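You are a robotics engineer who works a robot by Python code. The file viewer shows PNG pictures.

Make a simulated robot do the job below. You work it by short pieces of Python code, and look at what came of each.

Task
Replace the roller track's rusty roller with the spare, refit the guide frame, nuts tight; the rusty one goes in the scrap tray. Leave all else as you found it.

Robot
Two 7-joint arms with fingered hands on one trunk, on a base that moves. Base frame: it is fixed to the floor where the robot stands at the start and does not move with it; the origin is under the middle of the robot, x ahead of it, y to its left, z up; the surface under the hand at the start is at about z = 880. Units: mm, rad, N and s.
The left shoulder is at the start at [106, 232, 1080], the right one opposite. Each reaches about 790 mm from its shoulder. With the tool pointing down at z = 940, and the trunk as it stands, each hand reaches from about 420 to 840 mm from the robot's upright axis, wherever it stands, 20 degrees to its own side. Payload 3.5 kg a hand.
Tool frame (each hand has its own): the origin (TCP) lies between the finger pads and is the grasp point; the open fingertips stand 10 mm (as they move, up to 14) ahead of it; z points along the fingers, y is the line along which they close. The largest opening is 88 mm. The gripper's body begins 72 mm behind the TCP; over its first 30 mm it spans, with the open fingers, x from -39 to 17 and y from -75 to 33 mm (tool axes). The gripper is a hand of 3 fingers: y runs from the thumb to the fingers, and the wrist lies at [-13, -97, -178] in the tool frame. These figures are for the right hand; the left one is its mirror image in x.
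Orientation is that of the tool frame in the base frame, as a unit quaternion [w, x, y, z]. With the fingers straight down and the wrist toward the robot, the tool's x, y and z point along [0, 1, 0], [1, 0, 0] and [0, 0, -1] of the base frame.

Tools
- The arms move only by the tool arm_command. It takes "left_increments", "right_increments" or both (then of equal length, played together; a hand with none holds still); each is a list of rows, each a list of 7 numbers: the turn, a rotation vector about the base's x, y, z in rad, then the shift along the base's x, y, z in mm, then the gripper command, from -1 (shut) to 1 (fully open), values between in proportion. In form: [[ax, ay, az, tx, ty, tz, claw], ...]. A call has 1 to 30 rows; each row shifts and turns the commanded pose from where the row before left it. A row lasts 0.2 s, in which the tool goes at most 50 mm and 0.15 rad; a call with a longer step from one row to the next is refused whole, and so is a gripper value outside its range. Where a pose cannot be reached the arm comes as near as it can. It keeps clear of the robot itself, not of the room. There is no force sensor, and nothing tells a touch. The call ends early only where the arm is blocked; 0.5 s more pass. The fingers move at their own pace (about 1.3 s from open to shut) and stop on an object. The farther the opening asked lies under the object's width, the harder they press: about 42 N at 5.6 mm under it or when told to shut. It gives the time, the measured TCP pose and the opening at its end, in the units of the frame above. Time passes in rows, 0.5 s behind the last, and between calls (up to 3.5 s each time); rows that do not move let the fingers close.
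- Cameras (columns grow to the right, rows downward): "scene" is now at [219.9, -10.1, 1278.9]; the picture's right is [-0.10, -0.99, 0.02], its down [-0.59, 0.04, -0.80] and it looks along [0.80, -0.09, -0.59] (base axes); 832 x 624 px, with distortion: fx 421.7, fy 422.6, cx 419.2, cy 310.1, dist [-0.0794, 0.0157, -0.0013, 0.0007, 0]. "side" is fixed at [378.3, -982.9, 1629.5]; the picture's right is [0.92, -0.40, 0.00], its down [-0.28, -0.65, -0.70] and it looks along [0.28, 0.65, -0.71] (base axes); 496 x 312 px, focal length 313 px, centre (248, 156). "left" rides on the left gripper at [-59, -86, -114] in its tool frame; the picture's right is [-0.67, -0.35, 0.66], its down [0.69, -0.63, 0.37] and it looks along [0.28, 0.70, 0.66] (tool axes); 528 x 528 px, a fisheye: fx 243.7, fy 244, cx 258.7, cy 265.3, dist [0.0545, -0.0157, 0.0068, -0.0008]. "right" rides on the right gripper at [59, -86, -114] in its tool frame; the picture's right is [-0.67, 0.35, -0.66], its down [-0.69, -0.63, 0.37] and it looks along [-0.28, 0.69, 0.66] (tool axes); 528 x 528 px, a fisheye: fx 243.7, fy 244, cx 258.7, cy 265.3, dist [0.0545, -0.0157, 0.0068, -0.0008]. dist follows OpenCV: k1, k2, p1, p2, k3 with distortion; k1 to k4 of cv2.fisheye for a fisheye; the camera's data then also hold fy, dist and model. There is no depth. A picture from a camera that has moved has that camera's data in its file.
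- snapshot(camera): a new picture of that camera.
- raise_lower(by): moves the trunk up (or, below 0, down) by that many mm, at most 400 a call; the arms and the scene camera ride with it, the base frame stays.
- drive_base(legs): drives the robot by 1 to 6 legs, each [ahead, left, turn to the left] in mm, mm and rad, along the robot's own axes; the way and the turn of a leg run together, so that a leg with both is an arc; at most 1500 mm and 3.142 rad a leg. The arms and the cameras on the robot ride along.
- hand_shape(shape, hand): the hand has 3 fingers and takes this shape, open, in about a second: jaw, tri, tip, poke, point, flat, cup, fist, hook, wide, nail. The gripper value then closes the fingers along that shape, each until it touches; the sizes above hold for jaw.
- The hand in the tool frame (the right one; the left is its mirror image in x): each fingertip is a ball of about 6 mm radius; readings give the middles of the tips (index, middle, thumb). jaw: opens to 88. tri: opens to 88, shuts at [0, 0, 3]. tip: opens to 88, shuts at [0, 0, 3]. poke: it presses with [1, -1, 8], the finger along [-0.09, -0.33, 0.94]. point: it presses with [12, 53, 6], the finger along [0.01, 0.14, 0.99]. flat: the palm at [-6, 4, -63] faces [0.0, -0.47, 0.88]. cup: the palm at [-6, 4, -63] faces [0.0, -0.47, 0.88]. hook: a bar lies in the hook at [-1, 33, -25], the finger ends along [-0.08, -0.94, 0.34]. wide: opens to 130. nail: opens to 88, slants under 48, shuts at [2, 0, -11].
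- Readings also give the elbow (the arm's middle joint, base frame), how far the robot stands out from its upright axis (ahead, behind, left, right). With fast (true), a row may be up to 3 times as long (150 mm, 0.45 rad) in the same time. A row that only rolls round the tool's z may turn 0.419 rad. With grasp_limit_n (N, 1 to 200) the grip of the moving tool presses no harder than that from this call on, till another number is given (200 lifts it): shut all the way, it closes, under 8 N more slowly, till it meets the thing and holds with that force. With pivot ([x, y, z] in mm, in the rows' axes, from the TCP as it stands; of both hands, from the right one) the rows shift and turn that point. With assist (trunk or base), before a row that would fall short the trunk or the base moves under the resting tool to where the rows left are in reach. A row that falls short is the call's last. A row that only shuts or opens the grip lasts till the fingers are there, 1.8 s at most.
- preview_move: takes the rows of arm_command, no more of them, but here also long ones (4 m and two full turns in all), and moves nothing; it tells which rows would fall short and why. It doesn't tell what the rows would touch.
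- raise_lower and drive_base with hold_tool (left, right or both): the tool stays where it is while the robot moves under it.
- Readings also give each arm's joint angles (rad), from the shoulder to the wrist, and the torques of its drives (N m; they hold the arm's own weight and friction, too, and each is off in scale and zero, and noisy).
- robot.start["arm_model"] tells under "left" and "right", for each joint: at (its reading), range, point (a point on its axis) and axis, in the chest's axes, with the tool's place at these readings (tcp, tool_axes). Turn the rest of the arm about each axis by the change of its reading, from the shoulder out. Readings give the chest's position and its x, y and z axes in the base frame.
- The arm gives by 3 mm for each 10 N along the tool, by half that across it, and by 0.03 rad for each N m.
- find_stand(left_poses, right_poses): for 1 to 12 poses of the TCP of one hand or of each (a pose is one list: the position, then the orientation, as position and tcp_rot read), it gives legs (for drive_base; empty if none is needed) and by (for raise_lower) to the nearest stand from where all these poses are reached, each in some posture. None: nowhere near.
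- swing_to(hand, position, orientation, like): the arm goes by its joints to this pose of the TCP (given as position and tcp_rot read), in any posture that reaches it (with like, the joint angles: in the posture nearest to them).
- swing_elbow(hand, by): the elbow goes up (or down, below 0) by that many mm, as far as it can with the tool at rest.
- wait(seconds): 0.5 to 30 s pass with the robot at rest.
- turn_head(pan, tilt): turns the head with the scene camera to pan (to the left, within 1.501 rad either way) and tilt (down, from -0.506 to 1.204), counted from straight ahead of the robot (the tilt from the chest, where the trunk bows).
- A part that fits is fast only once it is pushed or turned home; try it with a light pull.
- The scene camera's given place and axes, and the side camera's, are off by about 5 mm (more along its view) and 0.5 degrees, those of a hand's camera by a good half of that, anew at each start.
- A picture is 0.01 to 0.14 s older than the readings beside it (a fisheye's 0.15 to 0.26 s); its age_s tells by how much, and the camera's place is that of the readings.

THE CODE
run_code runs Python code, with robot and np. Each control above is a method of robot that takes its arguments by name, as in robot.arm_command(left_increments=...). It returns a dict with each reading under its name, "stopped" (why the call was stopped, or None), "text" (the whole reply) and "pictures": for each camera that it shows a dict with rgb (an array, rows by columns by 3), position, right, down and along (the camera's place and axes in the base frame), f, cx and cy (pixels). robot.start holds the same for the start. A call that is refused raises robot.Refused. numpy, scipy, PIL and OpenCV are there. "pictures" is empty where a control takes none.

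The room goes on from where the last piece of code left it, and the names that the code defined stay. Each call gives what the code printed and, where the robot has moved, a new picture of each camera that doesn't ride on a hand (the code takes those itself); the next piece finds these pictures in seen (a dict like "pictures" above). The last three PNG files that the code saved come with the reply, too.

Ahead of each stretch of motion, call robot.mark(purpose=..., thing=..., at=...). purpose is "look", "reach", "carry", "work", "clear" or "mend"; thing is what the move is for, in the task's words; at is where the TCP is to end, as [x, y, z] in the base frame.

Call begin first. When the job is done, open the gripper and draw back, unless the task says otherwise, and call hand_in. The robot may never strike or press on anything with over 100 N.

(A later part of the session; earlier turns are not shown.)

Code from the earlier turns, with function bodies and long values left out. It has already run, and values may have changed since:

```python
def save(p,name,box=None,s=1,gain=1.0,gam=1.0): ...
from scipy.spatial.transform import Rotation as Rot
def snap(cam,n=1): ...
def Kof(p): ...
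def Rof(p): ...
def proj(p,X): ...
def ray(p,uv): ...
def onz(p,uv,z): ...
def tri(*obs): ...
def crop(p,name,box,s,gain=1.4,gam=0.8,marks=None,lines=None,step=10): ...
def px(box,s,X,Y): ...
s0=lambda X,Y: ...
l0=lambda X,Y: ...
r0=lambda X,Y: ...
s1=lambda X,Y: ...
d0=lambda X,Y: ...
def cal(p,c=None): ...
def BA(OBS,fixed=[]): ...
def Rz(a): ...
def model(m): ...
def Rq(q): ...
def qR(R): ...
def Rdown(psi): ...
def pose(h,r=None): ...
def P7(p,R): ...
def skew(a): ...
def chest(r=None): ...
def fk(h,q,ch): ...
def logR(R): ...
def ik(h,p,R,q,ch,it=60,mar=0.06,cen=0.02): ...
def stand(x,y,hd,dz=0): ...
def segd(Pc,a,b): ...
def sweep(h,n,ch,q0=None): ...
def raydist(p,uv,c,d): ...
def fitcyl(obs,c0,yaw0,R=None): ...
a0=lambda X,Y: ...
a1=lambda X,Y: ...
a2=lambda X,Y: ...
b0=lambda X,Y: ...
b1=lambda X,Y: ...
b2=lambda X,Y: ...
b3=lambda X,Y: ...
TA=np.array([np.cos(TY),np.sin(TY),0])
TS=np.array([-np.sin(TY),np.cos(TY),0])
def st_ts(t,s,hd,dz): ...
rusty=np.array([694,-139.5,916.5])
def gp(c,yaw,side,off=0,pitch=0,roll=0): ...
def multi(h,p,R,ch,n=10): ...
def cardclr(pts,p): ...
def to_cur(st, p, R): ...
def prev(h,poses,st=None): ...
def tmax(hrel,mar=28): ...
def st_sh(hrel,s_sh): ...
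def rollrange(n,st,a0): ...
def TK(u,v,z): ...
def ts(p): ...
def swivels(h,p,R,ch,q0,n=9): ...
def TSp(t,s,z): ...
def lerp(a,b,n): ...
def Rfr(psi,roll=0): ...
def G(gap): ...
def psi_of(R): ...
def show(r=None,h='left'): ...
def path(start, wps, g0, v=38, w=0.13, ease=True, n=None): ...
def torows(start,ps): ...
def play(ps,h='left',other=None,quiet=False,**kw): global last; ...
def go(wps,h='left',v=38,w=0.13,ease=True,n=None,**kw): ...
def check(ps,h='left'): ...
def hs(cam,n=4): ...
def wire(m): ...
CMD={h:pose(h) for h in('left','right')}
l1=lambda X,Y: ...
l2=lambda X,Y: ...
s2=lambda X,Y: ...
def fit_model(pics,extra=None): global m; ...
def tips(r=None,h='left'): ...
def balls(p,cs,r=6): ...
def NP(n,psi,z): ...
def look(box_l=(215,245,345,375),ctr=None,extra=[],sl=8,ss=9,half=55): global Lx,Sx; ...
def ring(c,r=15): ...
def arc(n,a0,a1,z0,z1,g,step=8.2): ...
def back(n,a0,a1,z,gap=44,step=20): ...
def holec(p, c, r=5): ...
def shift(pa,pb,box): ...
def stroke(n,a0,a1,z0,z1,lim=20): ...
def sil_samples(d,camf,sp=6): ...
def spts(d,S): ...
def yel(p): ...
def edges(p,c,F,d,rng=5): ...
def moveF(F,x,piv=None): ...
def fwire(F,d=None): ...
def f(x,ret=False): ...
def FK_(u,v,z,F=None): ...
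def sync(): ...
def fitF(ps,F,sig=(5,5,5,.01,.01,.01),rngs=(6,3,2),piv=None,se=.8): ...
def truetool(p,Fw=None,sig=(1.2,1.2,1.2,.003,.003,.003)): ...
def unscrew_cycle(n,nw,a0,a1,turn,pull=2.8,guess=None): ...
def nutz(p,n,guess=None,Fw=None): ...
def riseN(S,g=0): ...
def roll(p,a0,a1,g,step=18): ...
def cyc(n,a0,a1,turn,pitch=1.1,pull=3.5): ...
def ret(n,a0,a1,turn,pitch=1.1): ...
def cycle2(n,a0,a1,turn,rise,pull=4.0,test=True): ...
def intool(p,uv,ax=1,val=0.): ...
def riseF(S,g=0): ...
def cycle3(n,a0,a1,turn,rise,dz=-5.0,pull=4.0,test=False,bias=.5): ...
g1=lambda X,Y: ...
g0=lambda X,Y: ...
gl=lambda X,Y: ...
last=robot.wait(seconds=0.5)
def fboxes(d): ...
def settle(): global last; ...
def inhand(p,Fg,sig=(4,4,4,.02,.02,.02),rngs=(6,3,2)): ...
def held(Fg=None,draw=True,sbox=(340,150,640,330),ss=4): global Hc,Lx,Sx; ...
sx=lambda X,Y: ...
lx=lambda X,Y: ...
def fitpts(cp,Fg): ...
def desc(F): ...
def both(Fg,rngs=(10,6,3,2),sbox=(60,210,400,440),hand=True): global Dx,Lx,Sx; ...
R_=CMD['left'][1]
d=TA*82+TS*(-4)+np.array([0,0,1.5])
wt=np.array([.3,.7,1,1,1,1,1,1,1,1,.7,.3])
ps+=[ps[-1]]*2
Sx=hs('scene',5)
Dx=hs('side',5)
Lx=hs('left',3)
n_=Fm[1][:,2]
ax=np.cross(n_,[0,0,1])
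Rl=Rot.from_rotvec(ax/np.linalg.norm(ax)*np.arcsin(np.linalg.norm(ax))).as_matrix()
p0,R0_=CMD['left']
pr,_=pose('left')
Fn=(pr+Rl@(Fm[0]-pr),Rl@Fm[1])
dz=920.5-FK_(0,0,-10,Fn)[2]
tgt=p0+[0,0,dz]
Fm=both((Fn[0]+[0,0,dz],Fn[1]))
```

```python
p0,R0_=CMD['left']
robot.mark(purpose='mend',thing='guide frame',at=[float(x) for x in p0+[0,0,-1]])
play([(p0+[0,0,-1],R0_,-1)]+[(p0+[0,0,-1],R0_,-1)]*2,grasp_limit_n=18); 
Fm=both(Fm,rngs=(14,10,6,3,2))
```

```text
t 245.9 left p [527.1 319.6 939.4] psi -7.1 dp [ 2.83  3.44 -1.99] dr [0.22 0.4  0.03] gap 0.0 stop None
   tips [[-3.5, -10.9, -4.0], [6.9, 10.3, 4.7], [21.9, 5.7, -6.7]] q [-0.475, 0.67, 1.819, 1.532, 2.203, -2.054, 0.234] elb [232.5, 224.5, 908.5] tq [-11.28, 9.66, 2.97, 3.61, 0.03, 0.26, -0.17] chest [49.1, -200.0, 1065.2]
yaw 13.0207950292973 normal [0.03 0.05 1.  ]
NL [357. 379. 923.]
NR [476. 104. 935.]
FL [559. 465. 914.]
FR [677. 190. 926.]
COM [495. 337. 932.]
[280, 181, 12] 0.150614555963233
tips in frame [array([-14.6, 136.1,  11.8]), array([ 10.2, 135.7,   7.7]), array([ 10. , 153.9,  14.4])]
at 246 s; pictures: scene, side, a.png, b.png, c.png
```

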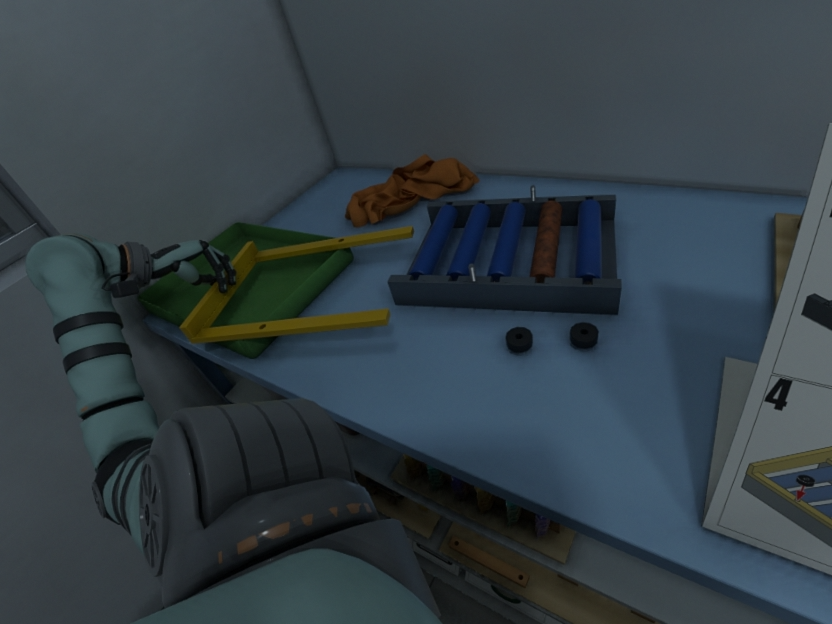

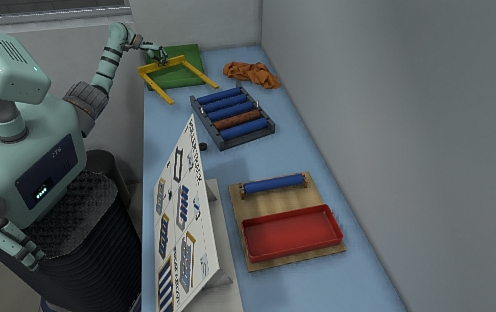

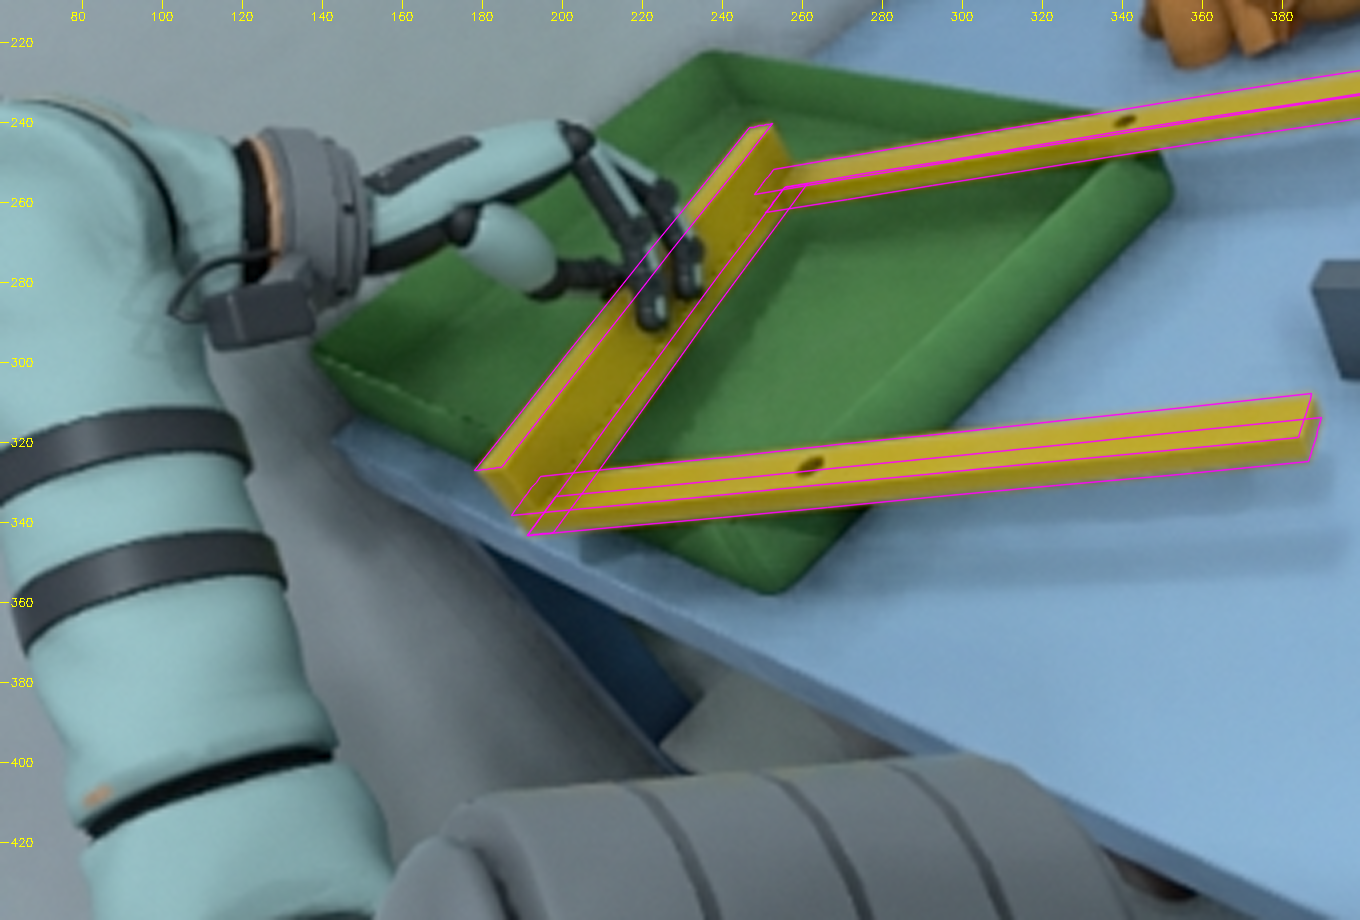

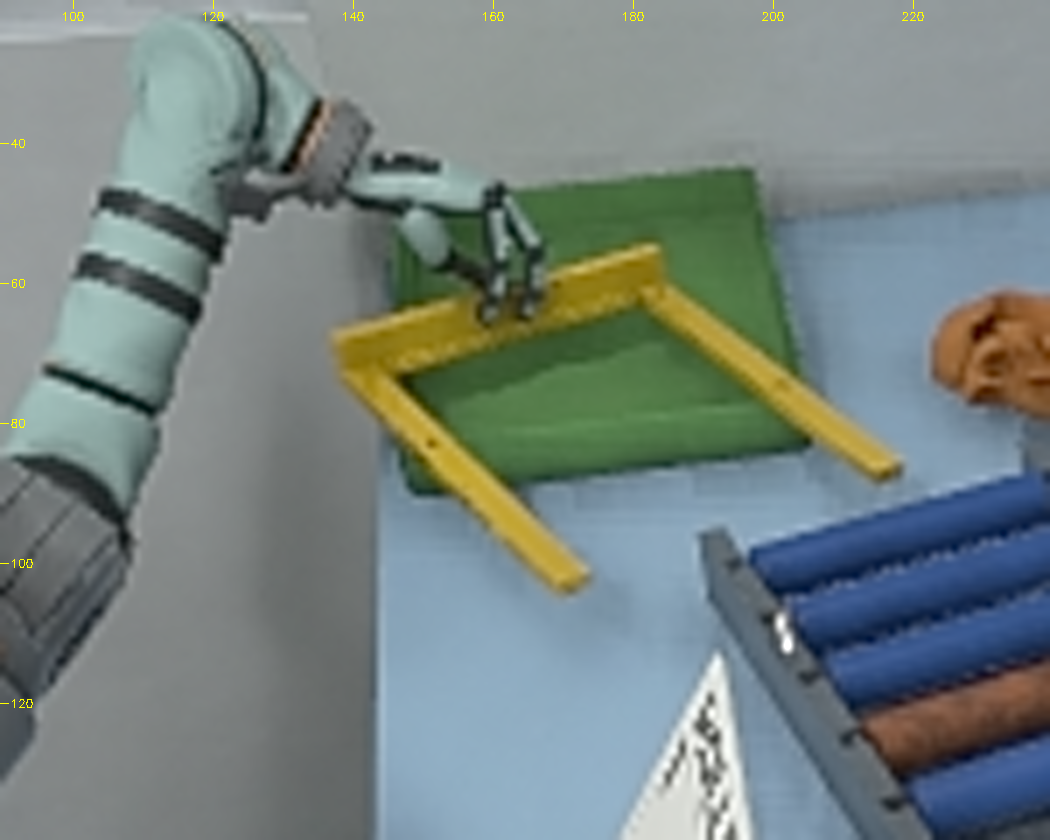

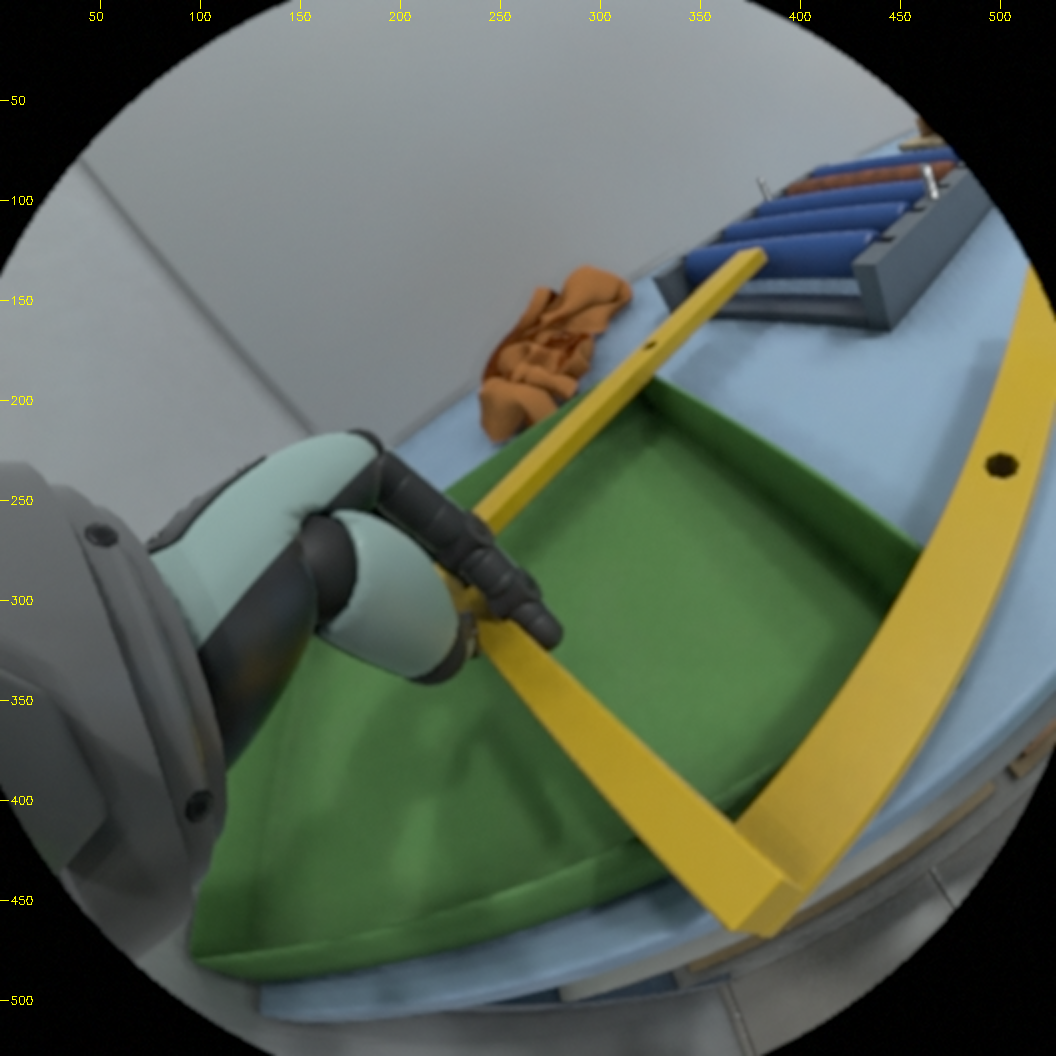

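```python
p0,R0_=CMD['left']
piv=p0+R0_@np.array([14,8,-1.])
Q=Rz(np.radians(-16))
tgt=piv+Q@(p0-piv)+[0,0,2.5]
robot.mark(purpose='mend',thing='guide frame',at=[float(x) for x in tgt])
ps=path(CMD['left'],[(tgt,Q@R0_,-1)],-1,n=5); print(check(ps))
play(ps+[ps[-1]],grasp_limit_n=6); 
Fm=both(Fm,rngs=(20,14,10,6,3,2))
```

```text
None
t 247.6 left p [523.8 321.3 940.8] psi -23.0 dp [ 2.63  1.89 -3.09] dr [ 0.08 -0.1   0.06] gap 0.0 stop None
   tips [[-4.2, -1.2, 1.5], [8.5, 11.3, 6.6], [19.8, -3.2, -2.0]] q [-0.559, 0.78, 1.766, 1.288, 2.487, -2.206, 0.058] elb [245.1, 239.0, 944.9] tq [-11.34, 10.07, 3.98, 3.92, 0.33, 0.87, 0.1] chest [49.4, -199.8, 1065.2]
yaw 18.59730366529656 normal [0.03 0.07 1.  ]
NL [361. 367. 922.]
NR [506. 106. 939.]
FL [553. 473. 910.]
FR [698. 211. 927.]
COM [502. 340. 931.]
[275, 180, 175] 0.2939221335748835
tips in frame [array([ -9.1, 135.3,  12.7]), array([  9. , 134.3,   9.2]), array([  6.1, 154.2,  11.6])]
at 248 s; pictures: scene, side, a.png, b.png, c.png
```

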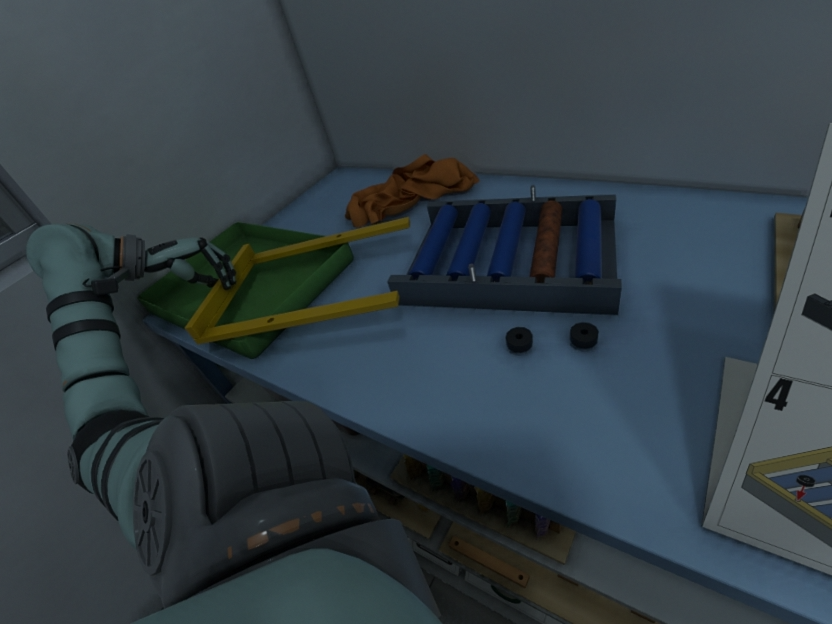

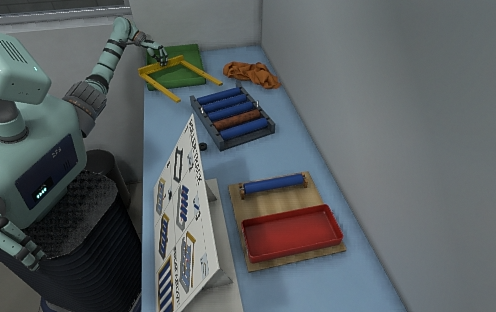

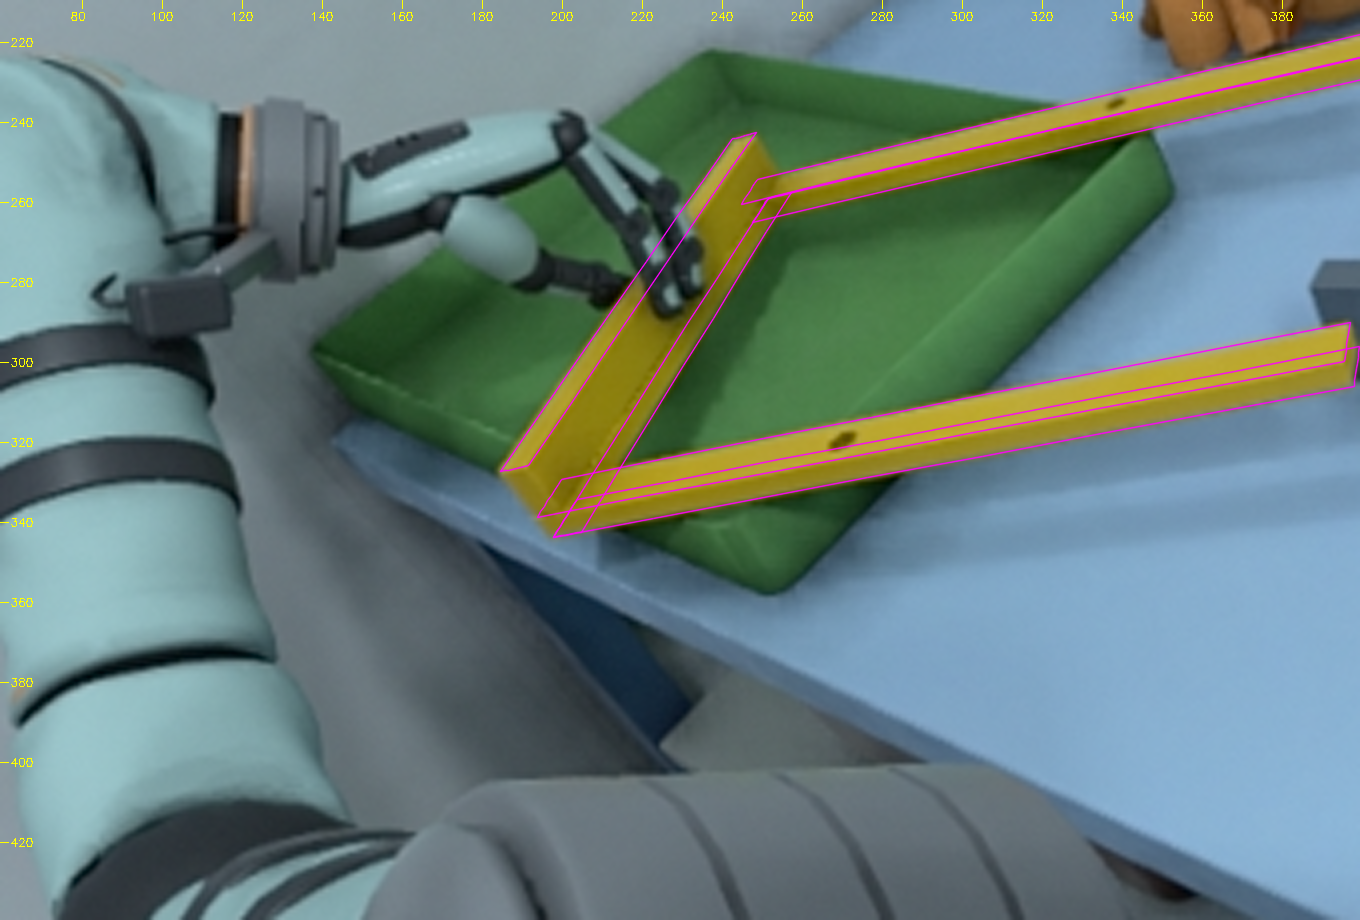

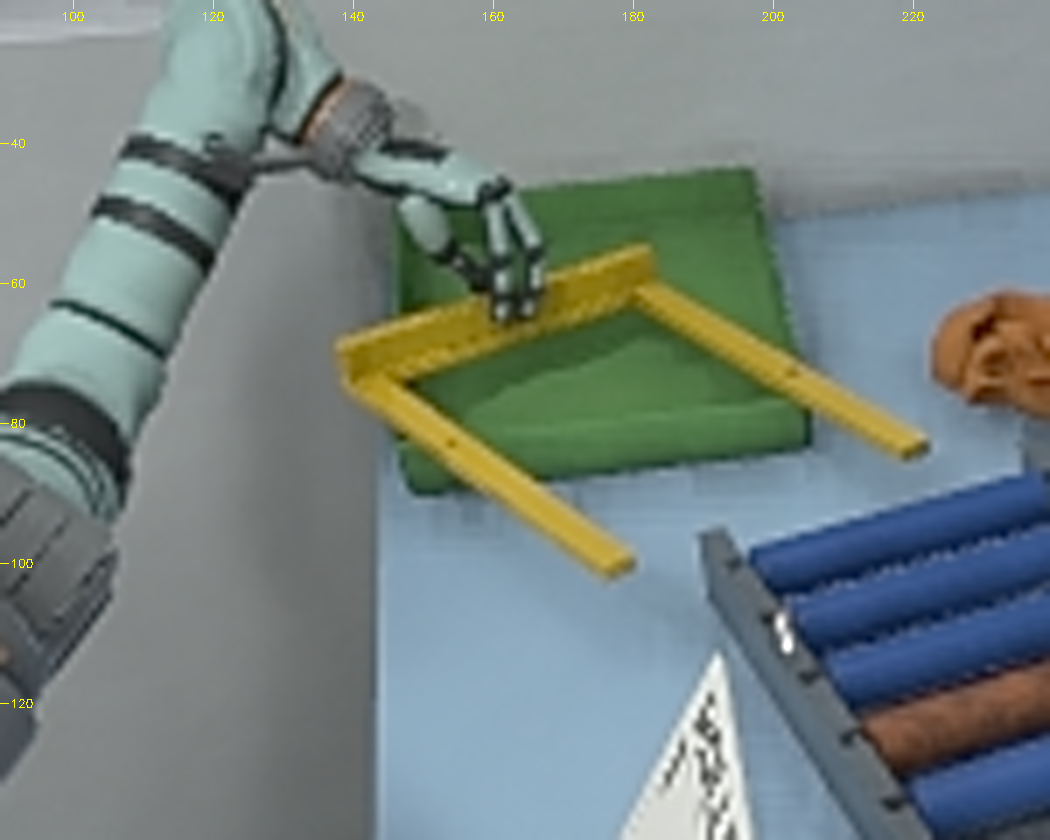

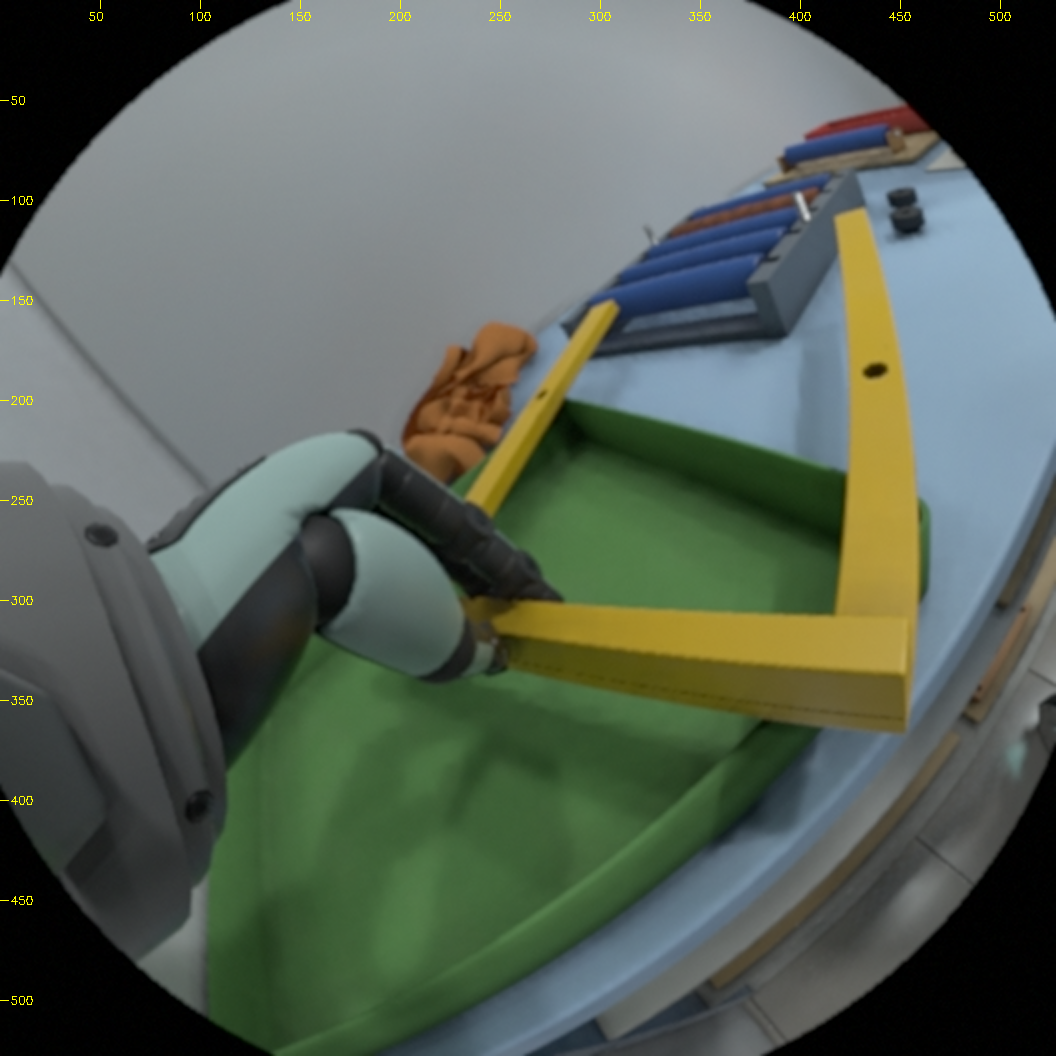

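```python
p0,R0_=CMD['left']
piv=p0+R0_@np.array([12,2,1.])
Q=Rz(np.radians(-14))
tgt=piv+Q@(p0-piv)+[0,0,4.5]+3*TS+2*TA
robot.mark(purpose='mend',thing='guide frame',at=[float(x) for x in tgt])
ps=path(CMD['left'],[(tgt,Q@R0_,-1)],-1,n=5); print(check(ps))
play(ps+[ps[-1]]); 
gpt=FK_(0,143.6,10,Fm); Q2=Rz(np.radians(-10))
Fm=both((gpt+Q2@(Fm[0]-gpt),Q2@Fm[1]),rngs=(20,14,10,6,3,2))
```

```text
None
t 249.7 left p [521.7 324.6 945.6] psi -37.1 dp [ 0.07  0.57 -2.79] dr [-0.2   0.15 -0.1 ] gap 0.0 stop None
   tips [[-5.4, 2.9, 3.4], [8.5, 11.3, 6.6], [16.8, -4.6, -0.7]] q [-0.656, 0.922, 1.679, 1.023, 2.78, -2.402, -0.07] elb [265.5, 250.2, 989.6] tq [-11.98, 10.8, 4.64, 3.78, 0.71, 0.88, 0.06] chest [50.9, -200.4, 1064.5]
yaw 17.26402465583853 normal [0.01 0.02 1.  ]
NL [359. 372. 921.]
NR [497. 106. 925.]
FL [554. 473. 919.]
FR [692. 207. 923.]
COM [499. 340. 931.]
[280, 176, 190] 0.19329614917735155
tips in frame [array([ -8.6, 134.1,  14.3]), array([  7.4, 133.5,  10.3]), array([  5.8, 152.8,  11.1])]
at 250 s; pictures: scene, side, a.png, b.png, c.png
```

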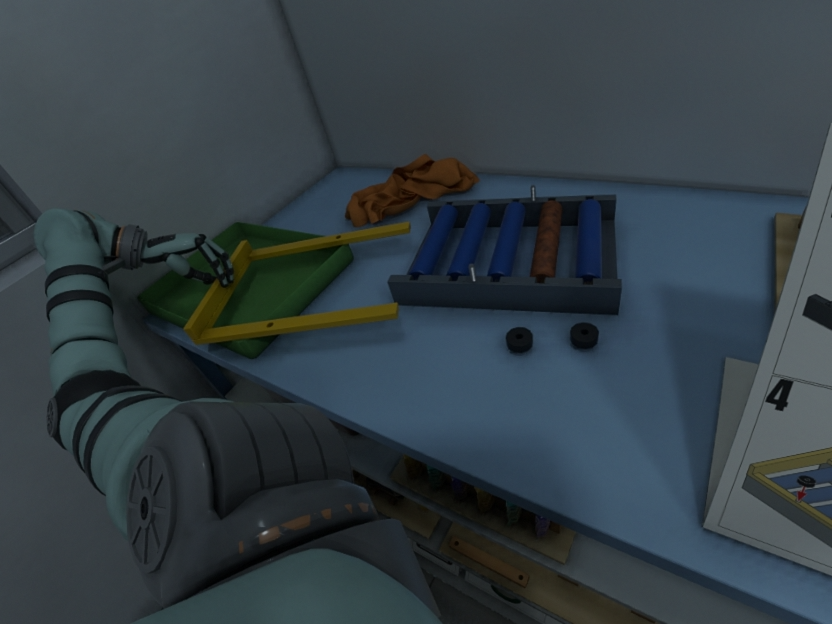

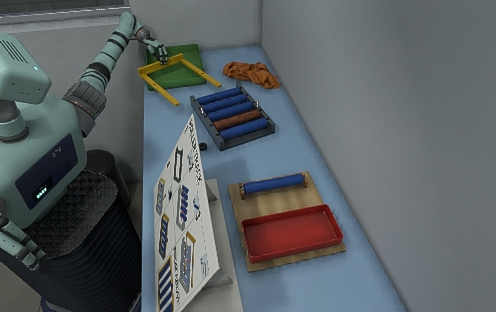

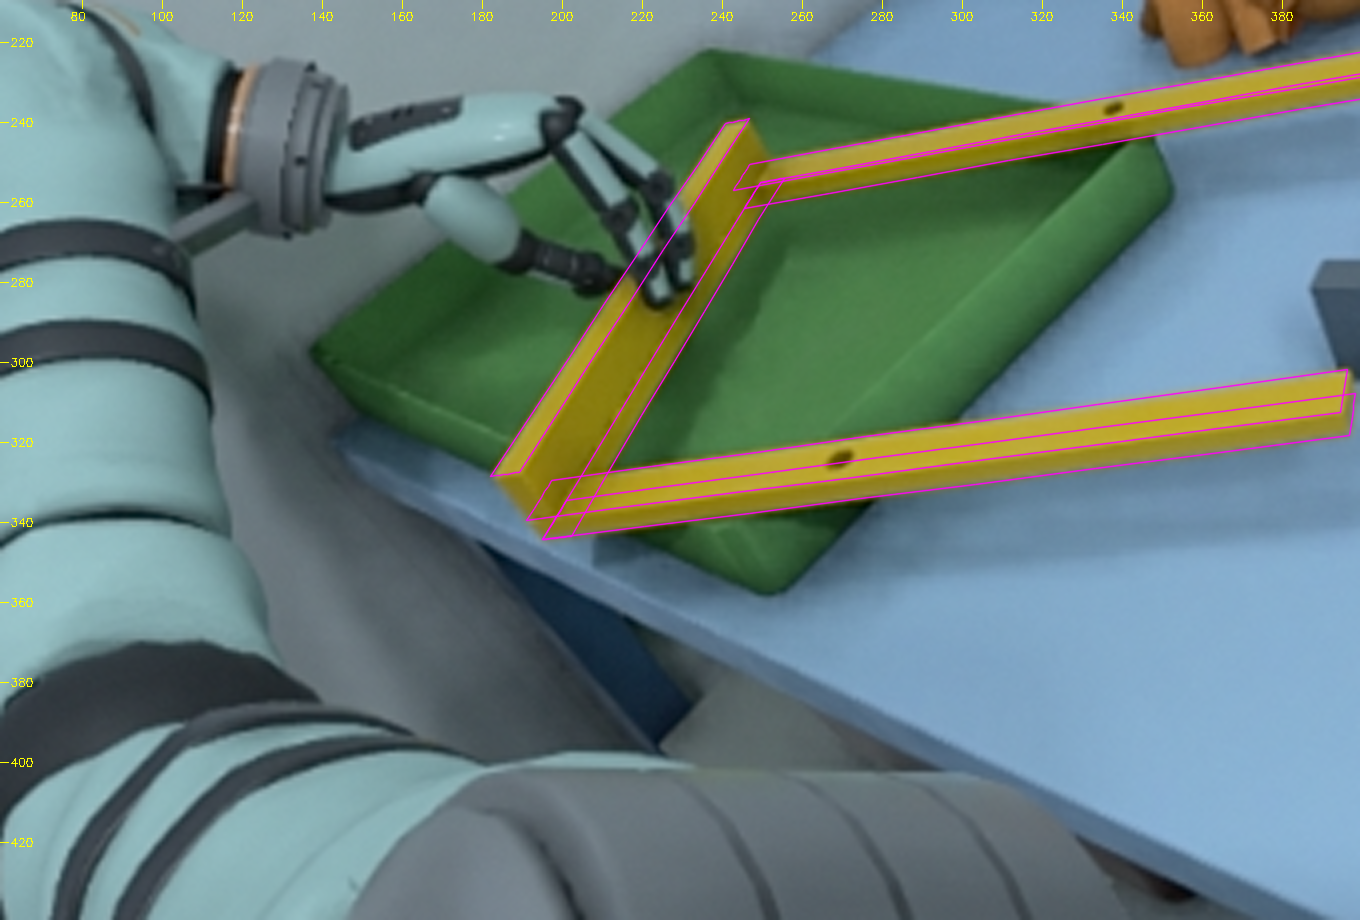

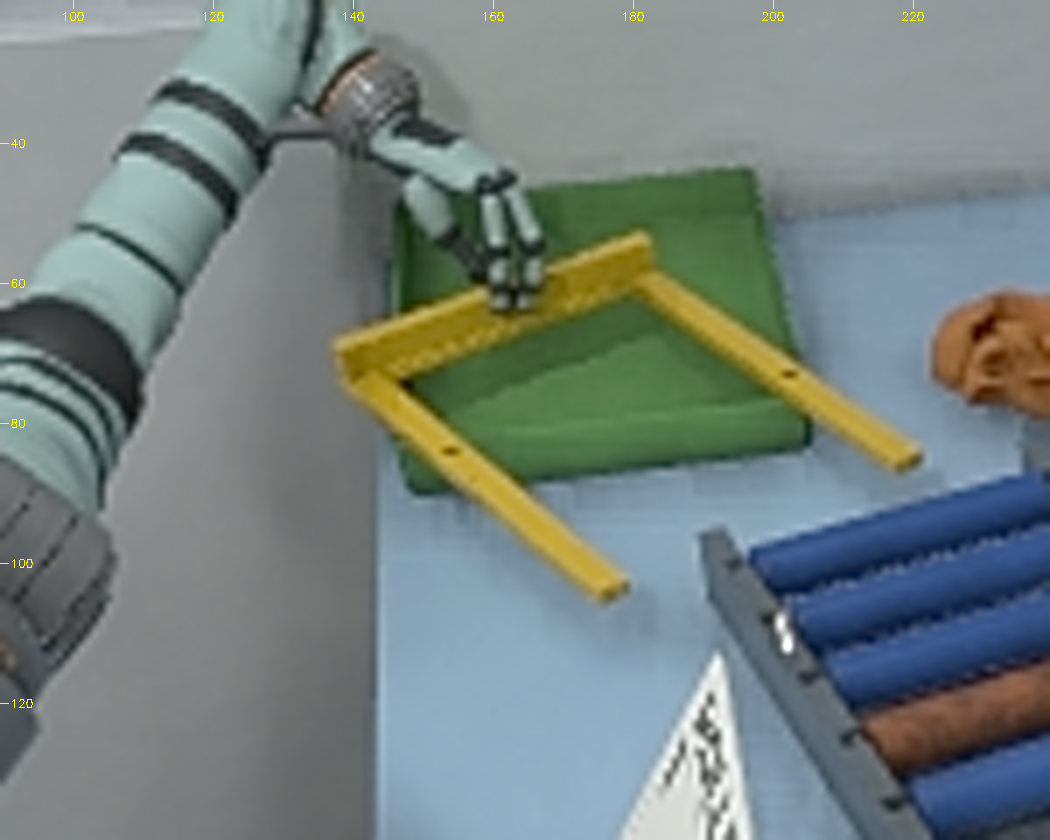

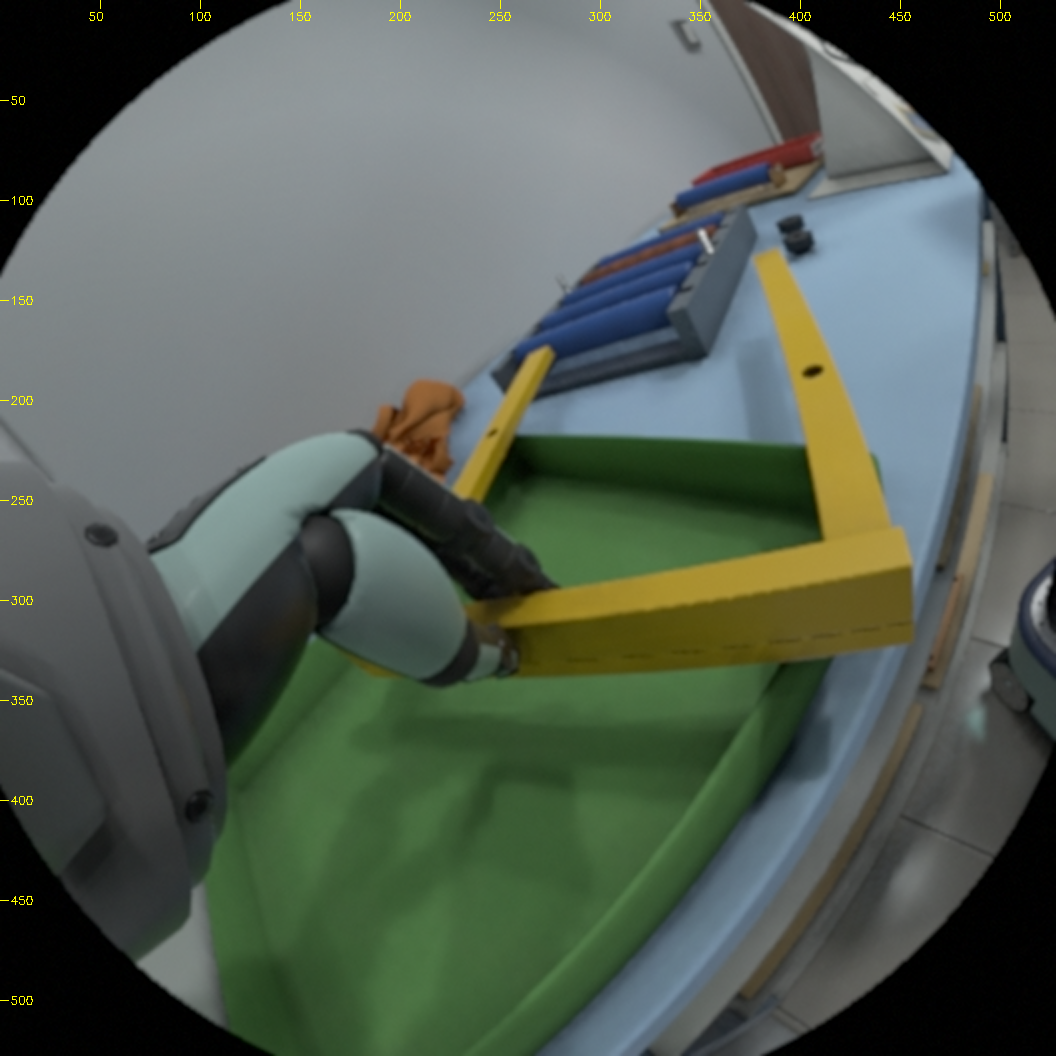

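```python
p0,R0_=CMD['left']; ch=chest()
pr,Rr=gp(rusty,3.3,-1,0,0,0)
wps=[(p0+[0,0,45],R0_,G(44)),(p0*.6+.4*pr+[0,0,90],Rdown(-55),G(44)),(pr+[0,0,75],Rr,G(44))]
ps=path(CMD['left'],wps,G(44)); print(len(ps),check(ps))
q=np.array(last['left_joint angles'])
for i,(p,R,g) in enumerate(ps+[(pr,Rr,0)]):
    q,e,pts=ik('left',p,R,q,ch)
    if i%3==0 or i>=len(ps)-1:
        sw=swivels('left',p,R,ch,q)
        print(i,p,'q',q.round(2),'e %.1f'%e,'elb',ts(pts[3]),'wr',ts(pts[5]),'range',[(int(ts(s[1][3])[2])) for s in sw])
```

```text
17 None
0 [521.63 324.03 960.92] q [-0.71  0.93  1.67  1.05  2.8  -2.35 -0.08] e 0.1 elb [211. 299. 998.] wr [ 358.  524. 1098.] range [998, 985, 978]
3 [ 544.33  263.   1004.  ] q [-0.74  0.96  1.67  1.34  2.76 -2.24  0.02] e 0.1 elb [ 214.  301. 1010.] wr [ 404.  459. 1156.] range [1044, 1032, 1011, 993, 981]
6 [ 581.27  163.66 1021.28] q [-0.7   1.09  1.58  1.64  2.61 -2.12  0.13] e 0.1 elb [ 251.  303. 1025.] wr [ 479.  347. 1195.] range [1096, 1077, 1049, 1025, 1004, 988, 977, 972]
9 [ 618.39   63.82 1016.46] q [-0.56  1.27  1.37  1.71  2.53 -1.99  0.13] e 0.0 elb [ 313.  294. 1035.] wr [ 550.  258. 1194.] range [961, 968, 979, 994, 1013, 1035, 1059, 1086, 1113]
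12 [ 655.58  -36.17 1004.18] q [-0.27  1.46  0.98  1.66  2.49 -1.83  0.01] e 0.0 elb [ 383.  266. 1051.] wr [ 622.  173. 1182.] range [953, 960, 971, 987, 1006, 1028, 1051, 1074, 1095, 1114, 1133, 1140]
15 [ 689.66 -127.83  992.93] q [ 0.41  1.53  0.29  1.51  2.47 -1.81 -0.08] e 0.0 elb [ 456.  213. 1052.] wr [ 689.   93. 1171.] range [1157, 1156, 1155, 1153, 1150, 1144, 1132, 1110, 1081, 1052, 1025, 1002, 983, 968, 959, 955]
16 [ 694.  -139.5  991.5] q [ 0.51  1.51  0.2   1.49  2.46 -1.83 -0.09] e 0.0 elb [ 466.  204. 1050.] wr [ 697.   83. 1169.] range [1158, 1157, 1155, 1153, 1150, 1144, 1131, 1108, 1079, 1050, 1024, 1001, 982, 969, 960, 956]
17 [ 694.  -139.5  916.5] q [ 0.39  1.36  0.25  1.55  2.29 -1.74 -0.17] e 0.0 elb [ 456.  206. 1000.] wr [ 697.   83. 1094.] range [1146, 1143, 1140, 1135, 1127, 1113, 1090, 1061, 1030, 1000, 972, 948, 928, 913, 904, 899]
at 250 s; pictures: scene, side
```

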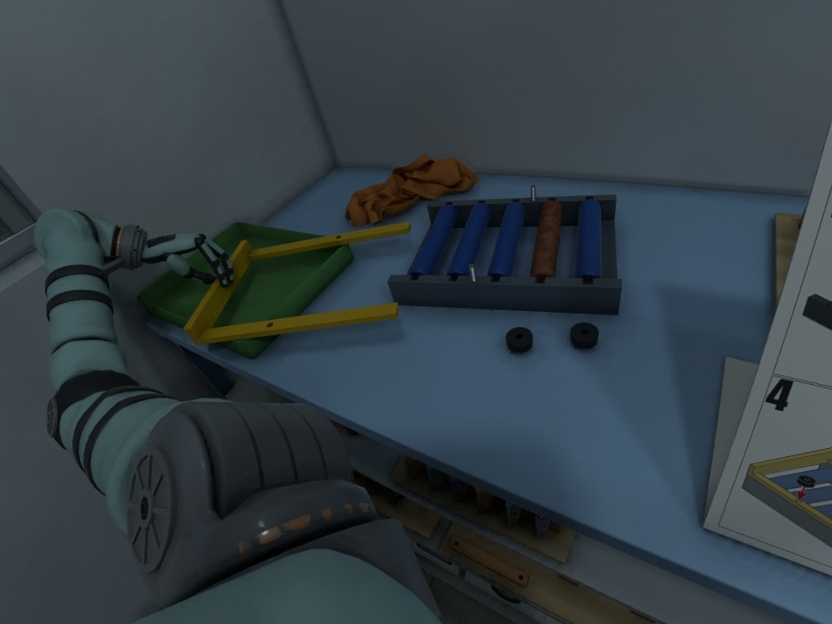

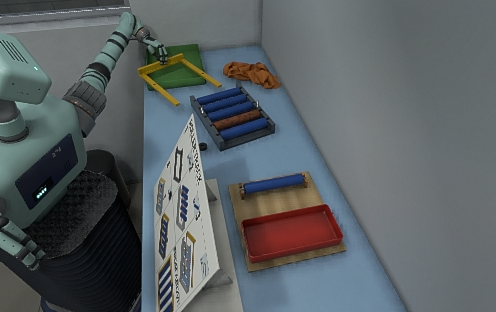

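```python
p0,R0_=CMD['left']
Q=Rz(np.radians(-3))
robot.mark(purpose='clear',thing='guide frame',at=[float(x) for x in p0+[0,0,2]])
play([(p0+[0,0,.5],R0_,G(14)),(p0+[0,0,1],R0_,G(30)),(p0+[0,0,2],R0_,G(44)),(p0+[0,0,2],R0_,G(44))])
Fm=both(Fm,rngs=(14,10,6,3,2))
```

```text
t 252.0 left p [522.2 324.7 948.6] psi -37.2 dp [ 0.57  0.67 -1.79] dr [-0.13  0.02 -0.23] gap 43.0 stop None
   tips [[-4.3, 27.3, 3.3], [9.4, 27.9, 3.2], [0.2, -29.2, 2.7]] q [-0.661, 0.923, 1.679, 1.025, 2.787, -2.4, -0.068] elb [266.4, 252.4, 989.5] tq [-11.67, 10.09, 4.19, 3.52, 0.45, 0.7, 0.07] chest [50.7, -200.6, 1064.5]
yaw 18.397906736865167 normal [ 0. -0.  1.]
NL [359. 367. 921.]
NR [502. 104. 920.]
FL [551. 472. 921.]
FR [694. 209. 919.]
COM [499. 338. 931.]
[281, 172, 175] 0.25260149674298793
tips in frame [array([  8.9, 117.5,  23. ]), array([ 20.7, 123.7,  19.9]), array([-18. , 164.7,   7. ])]
at 252 s; pictures: scene, side, a.png, b.png, c.png
```

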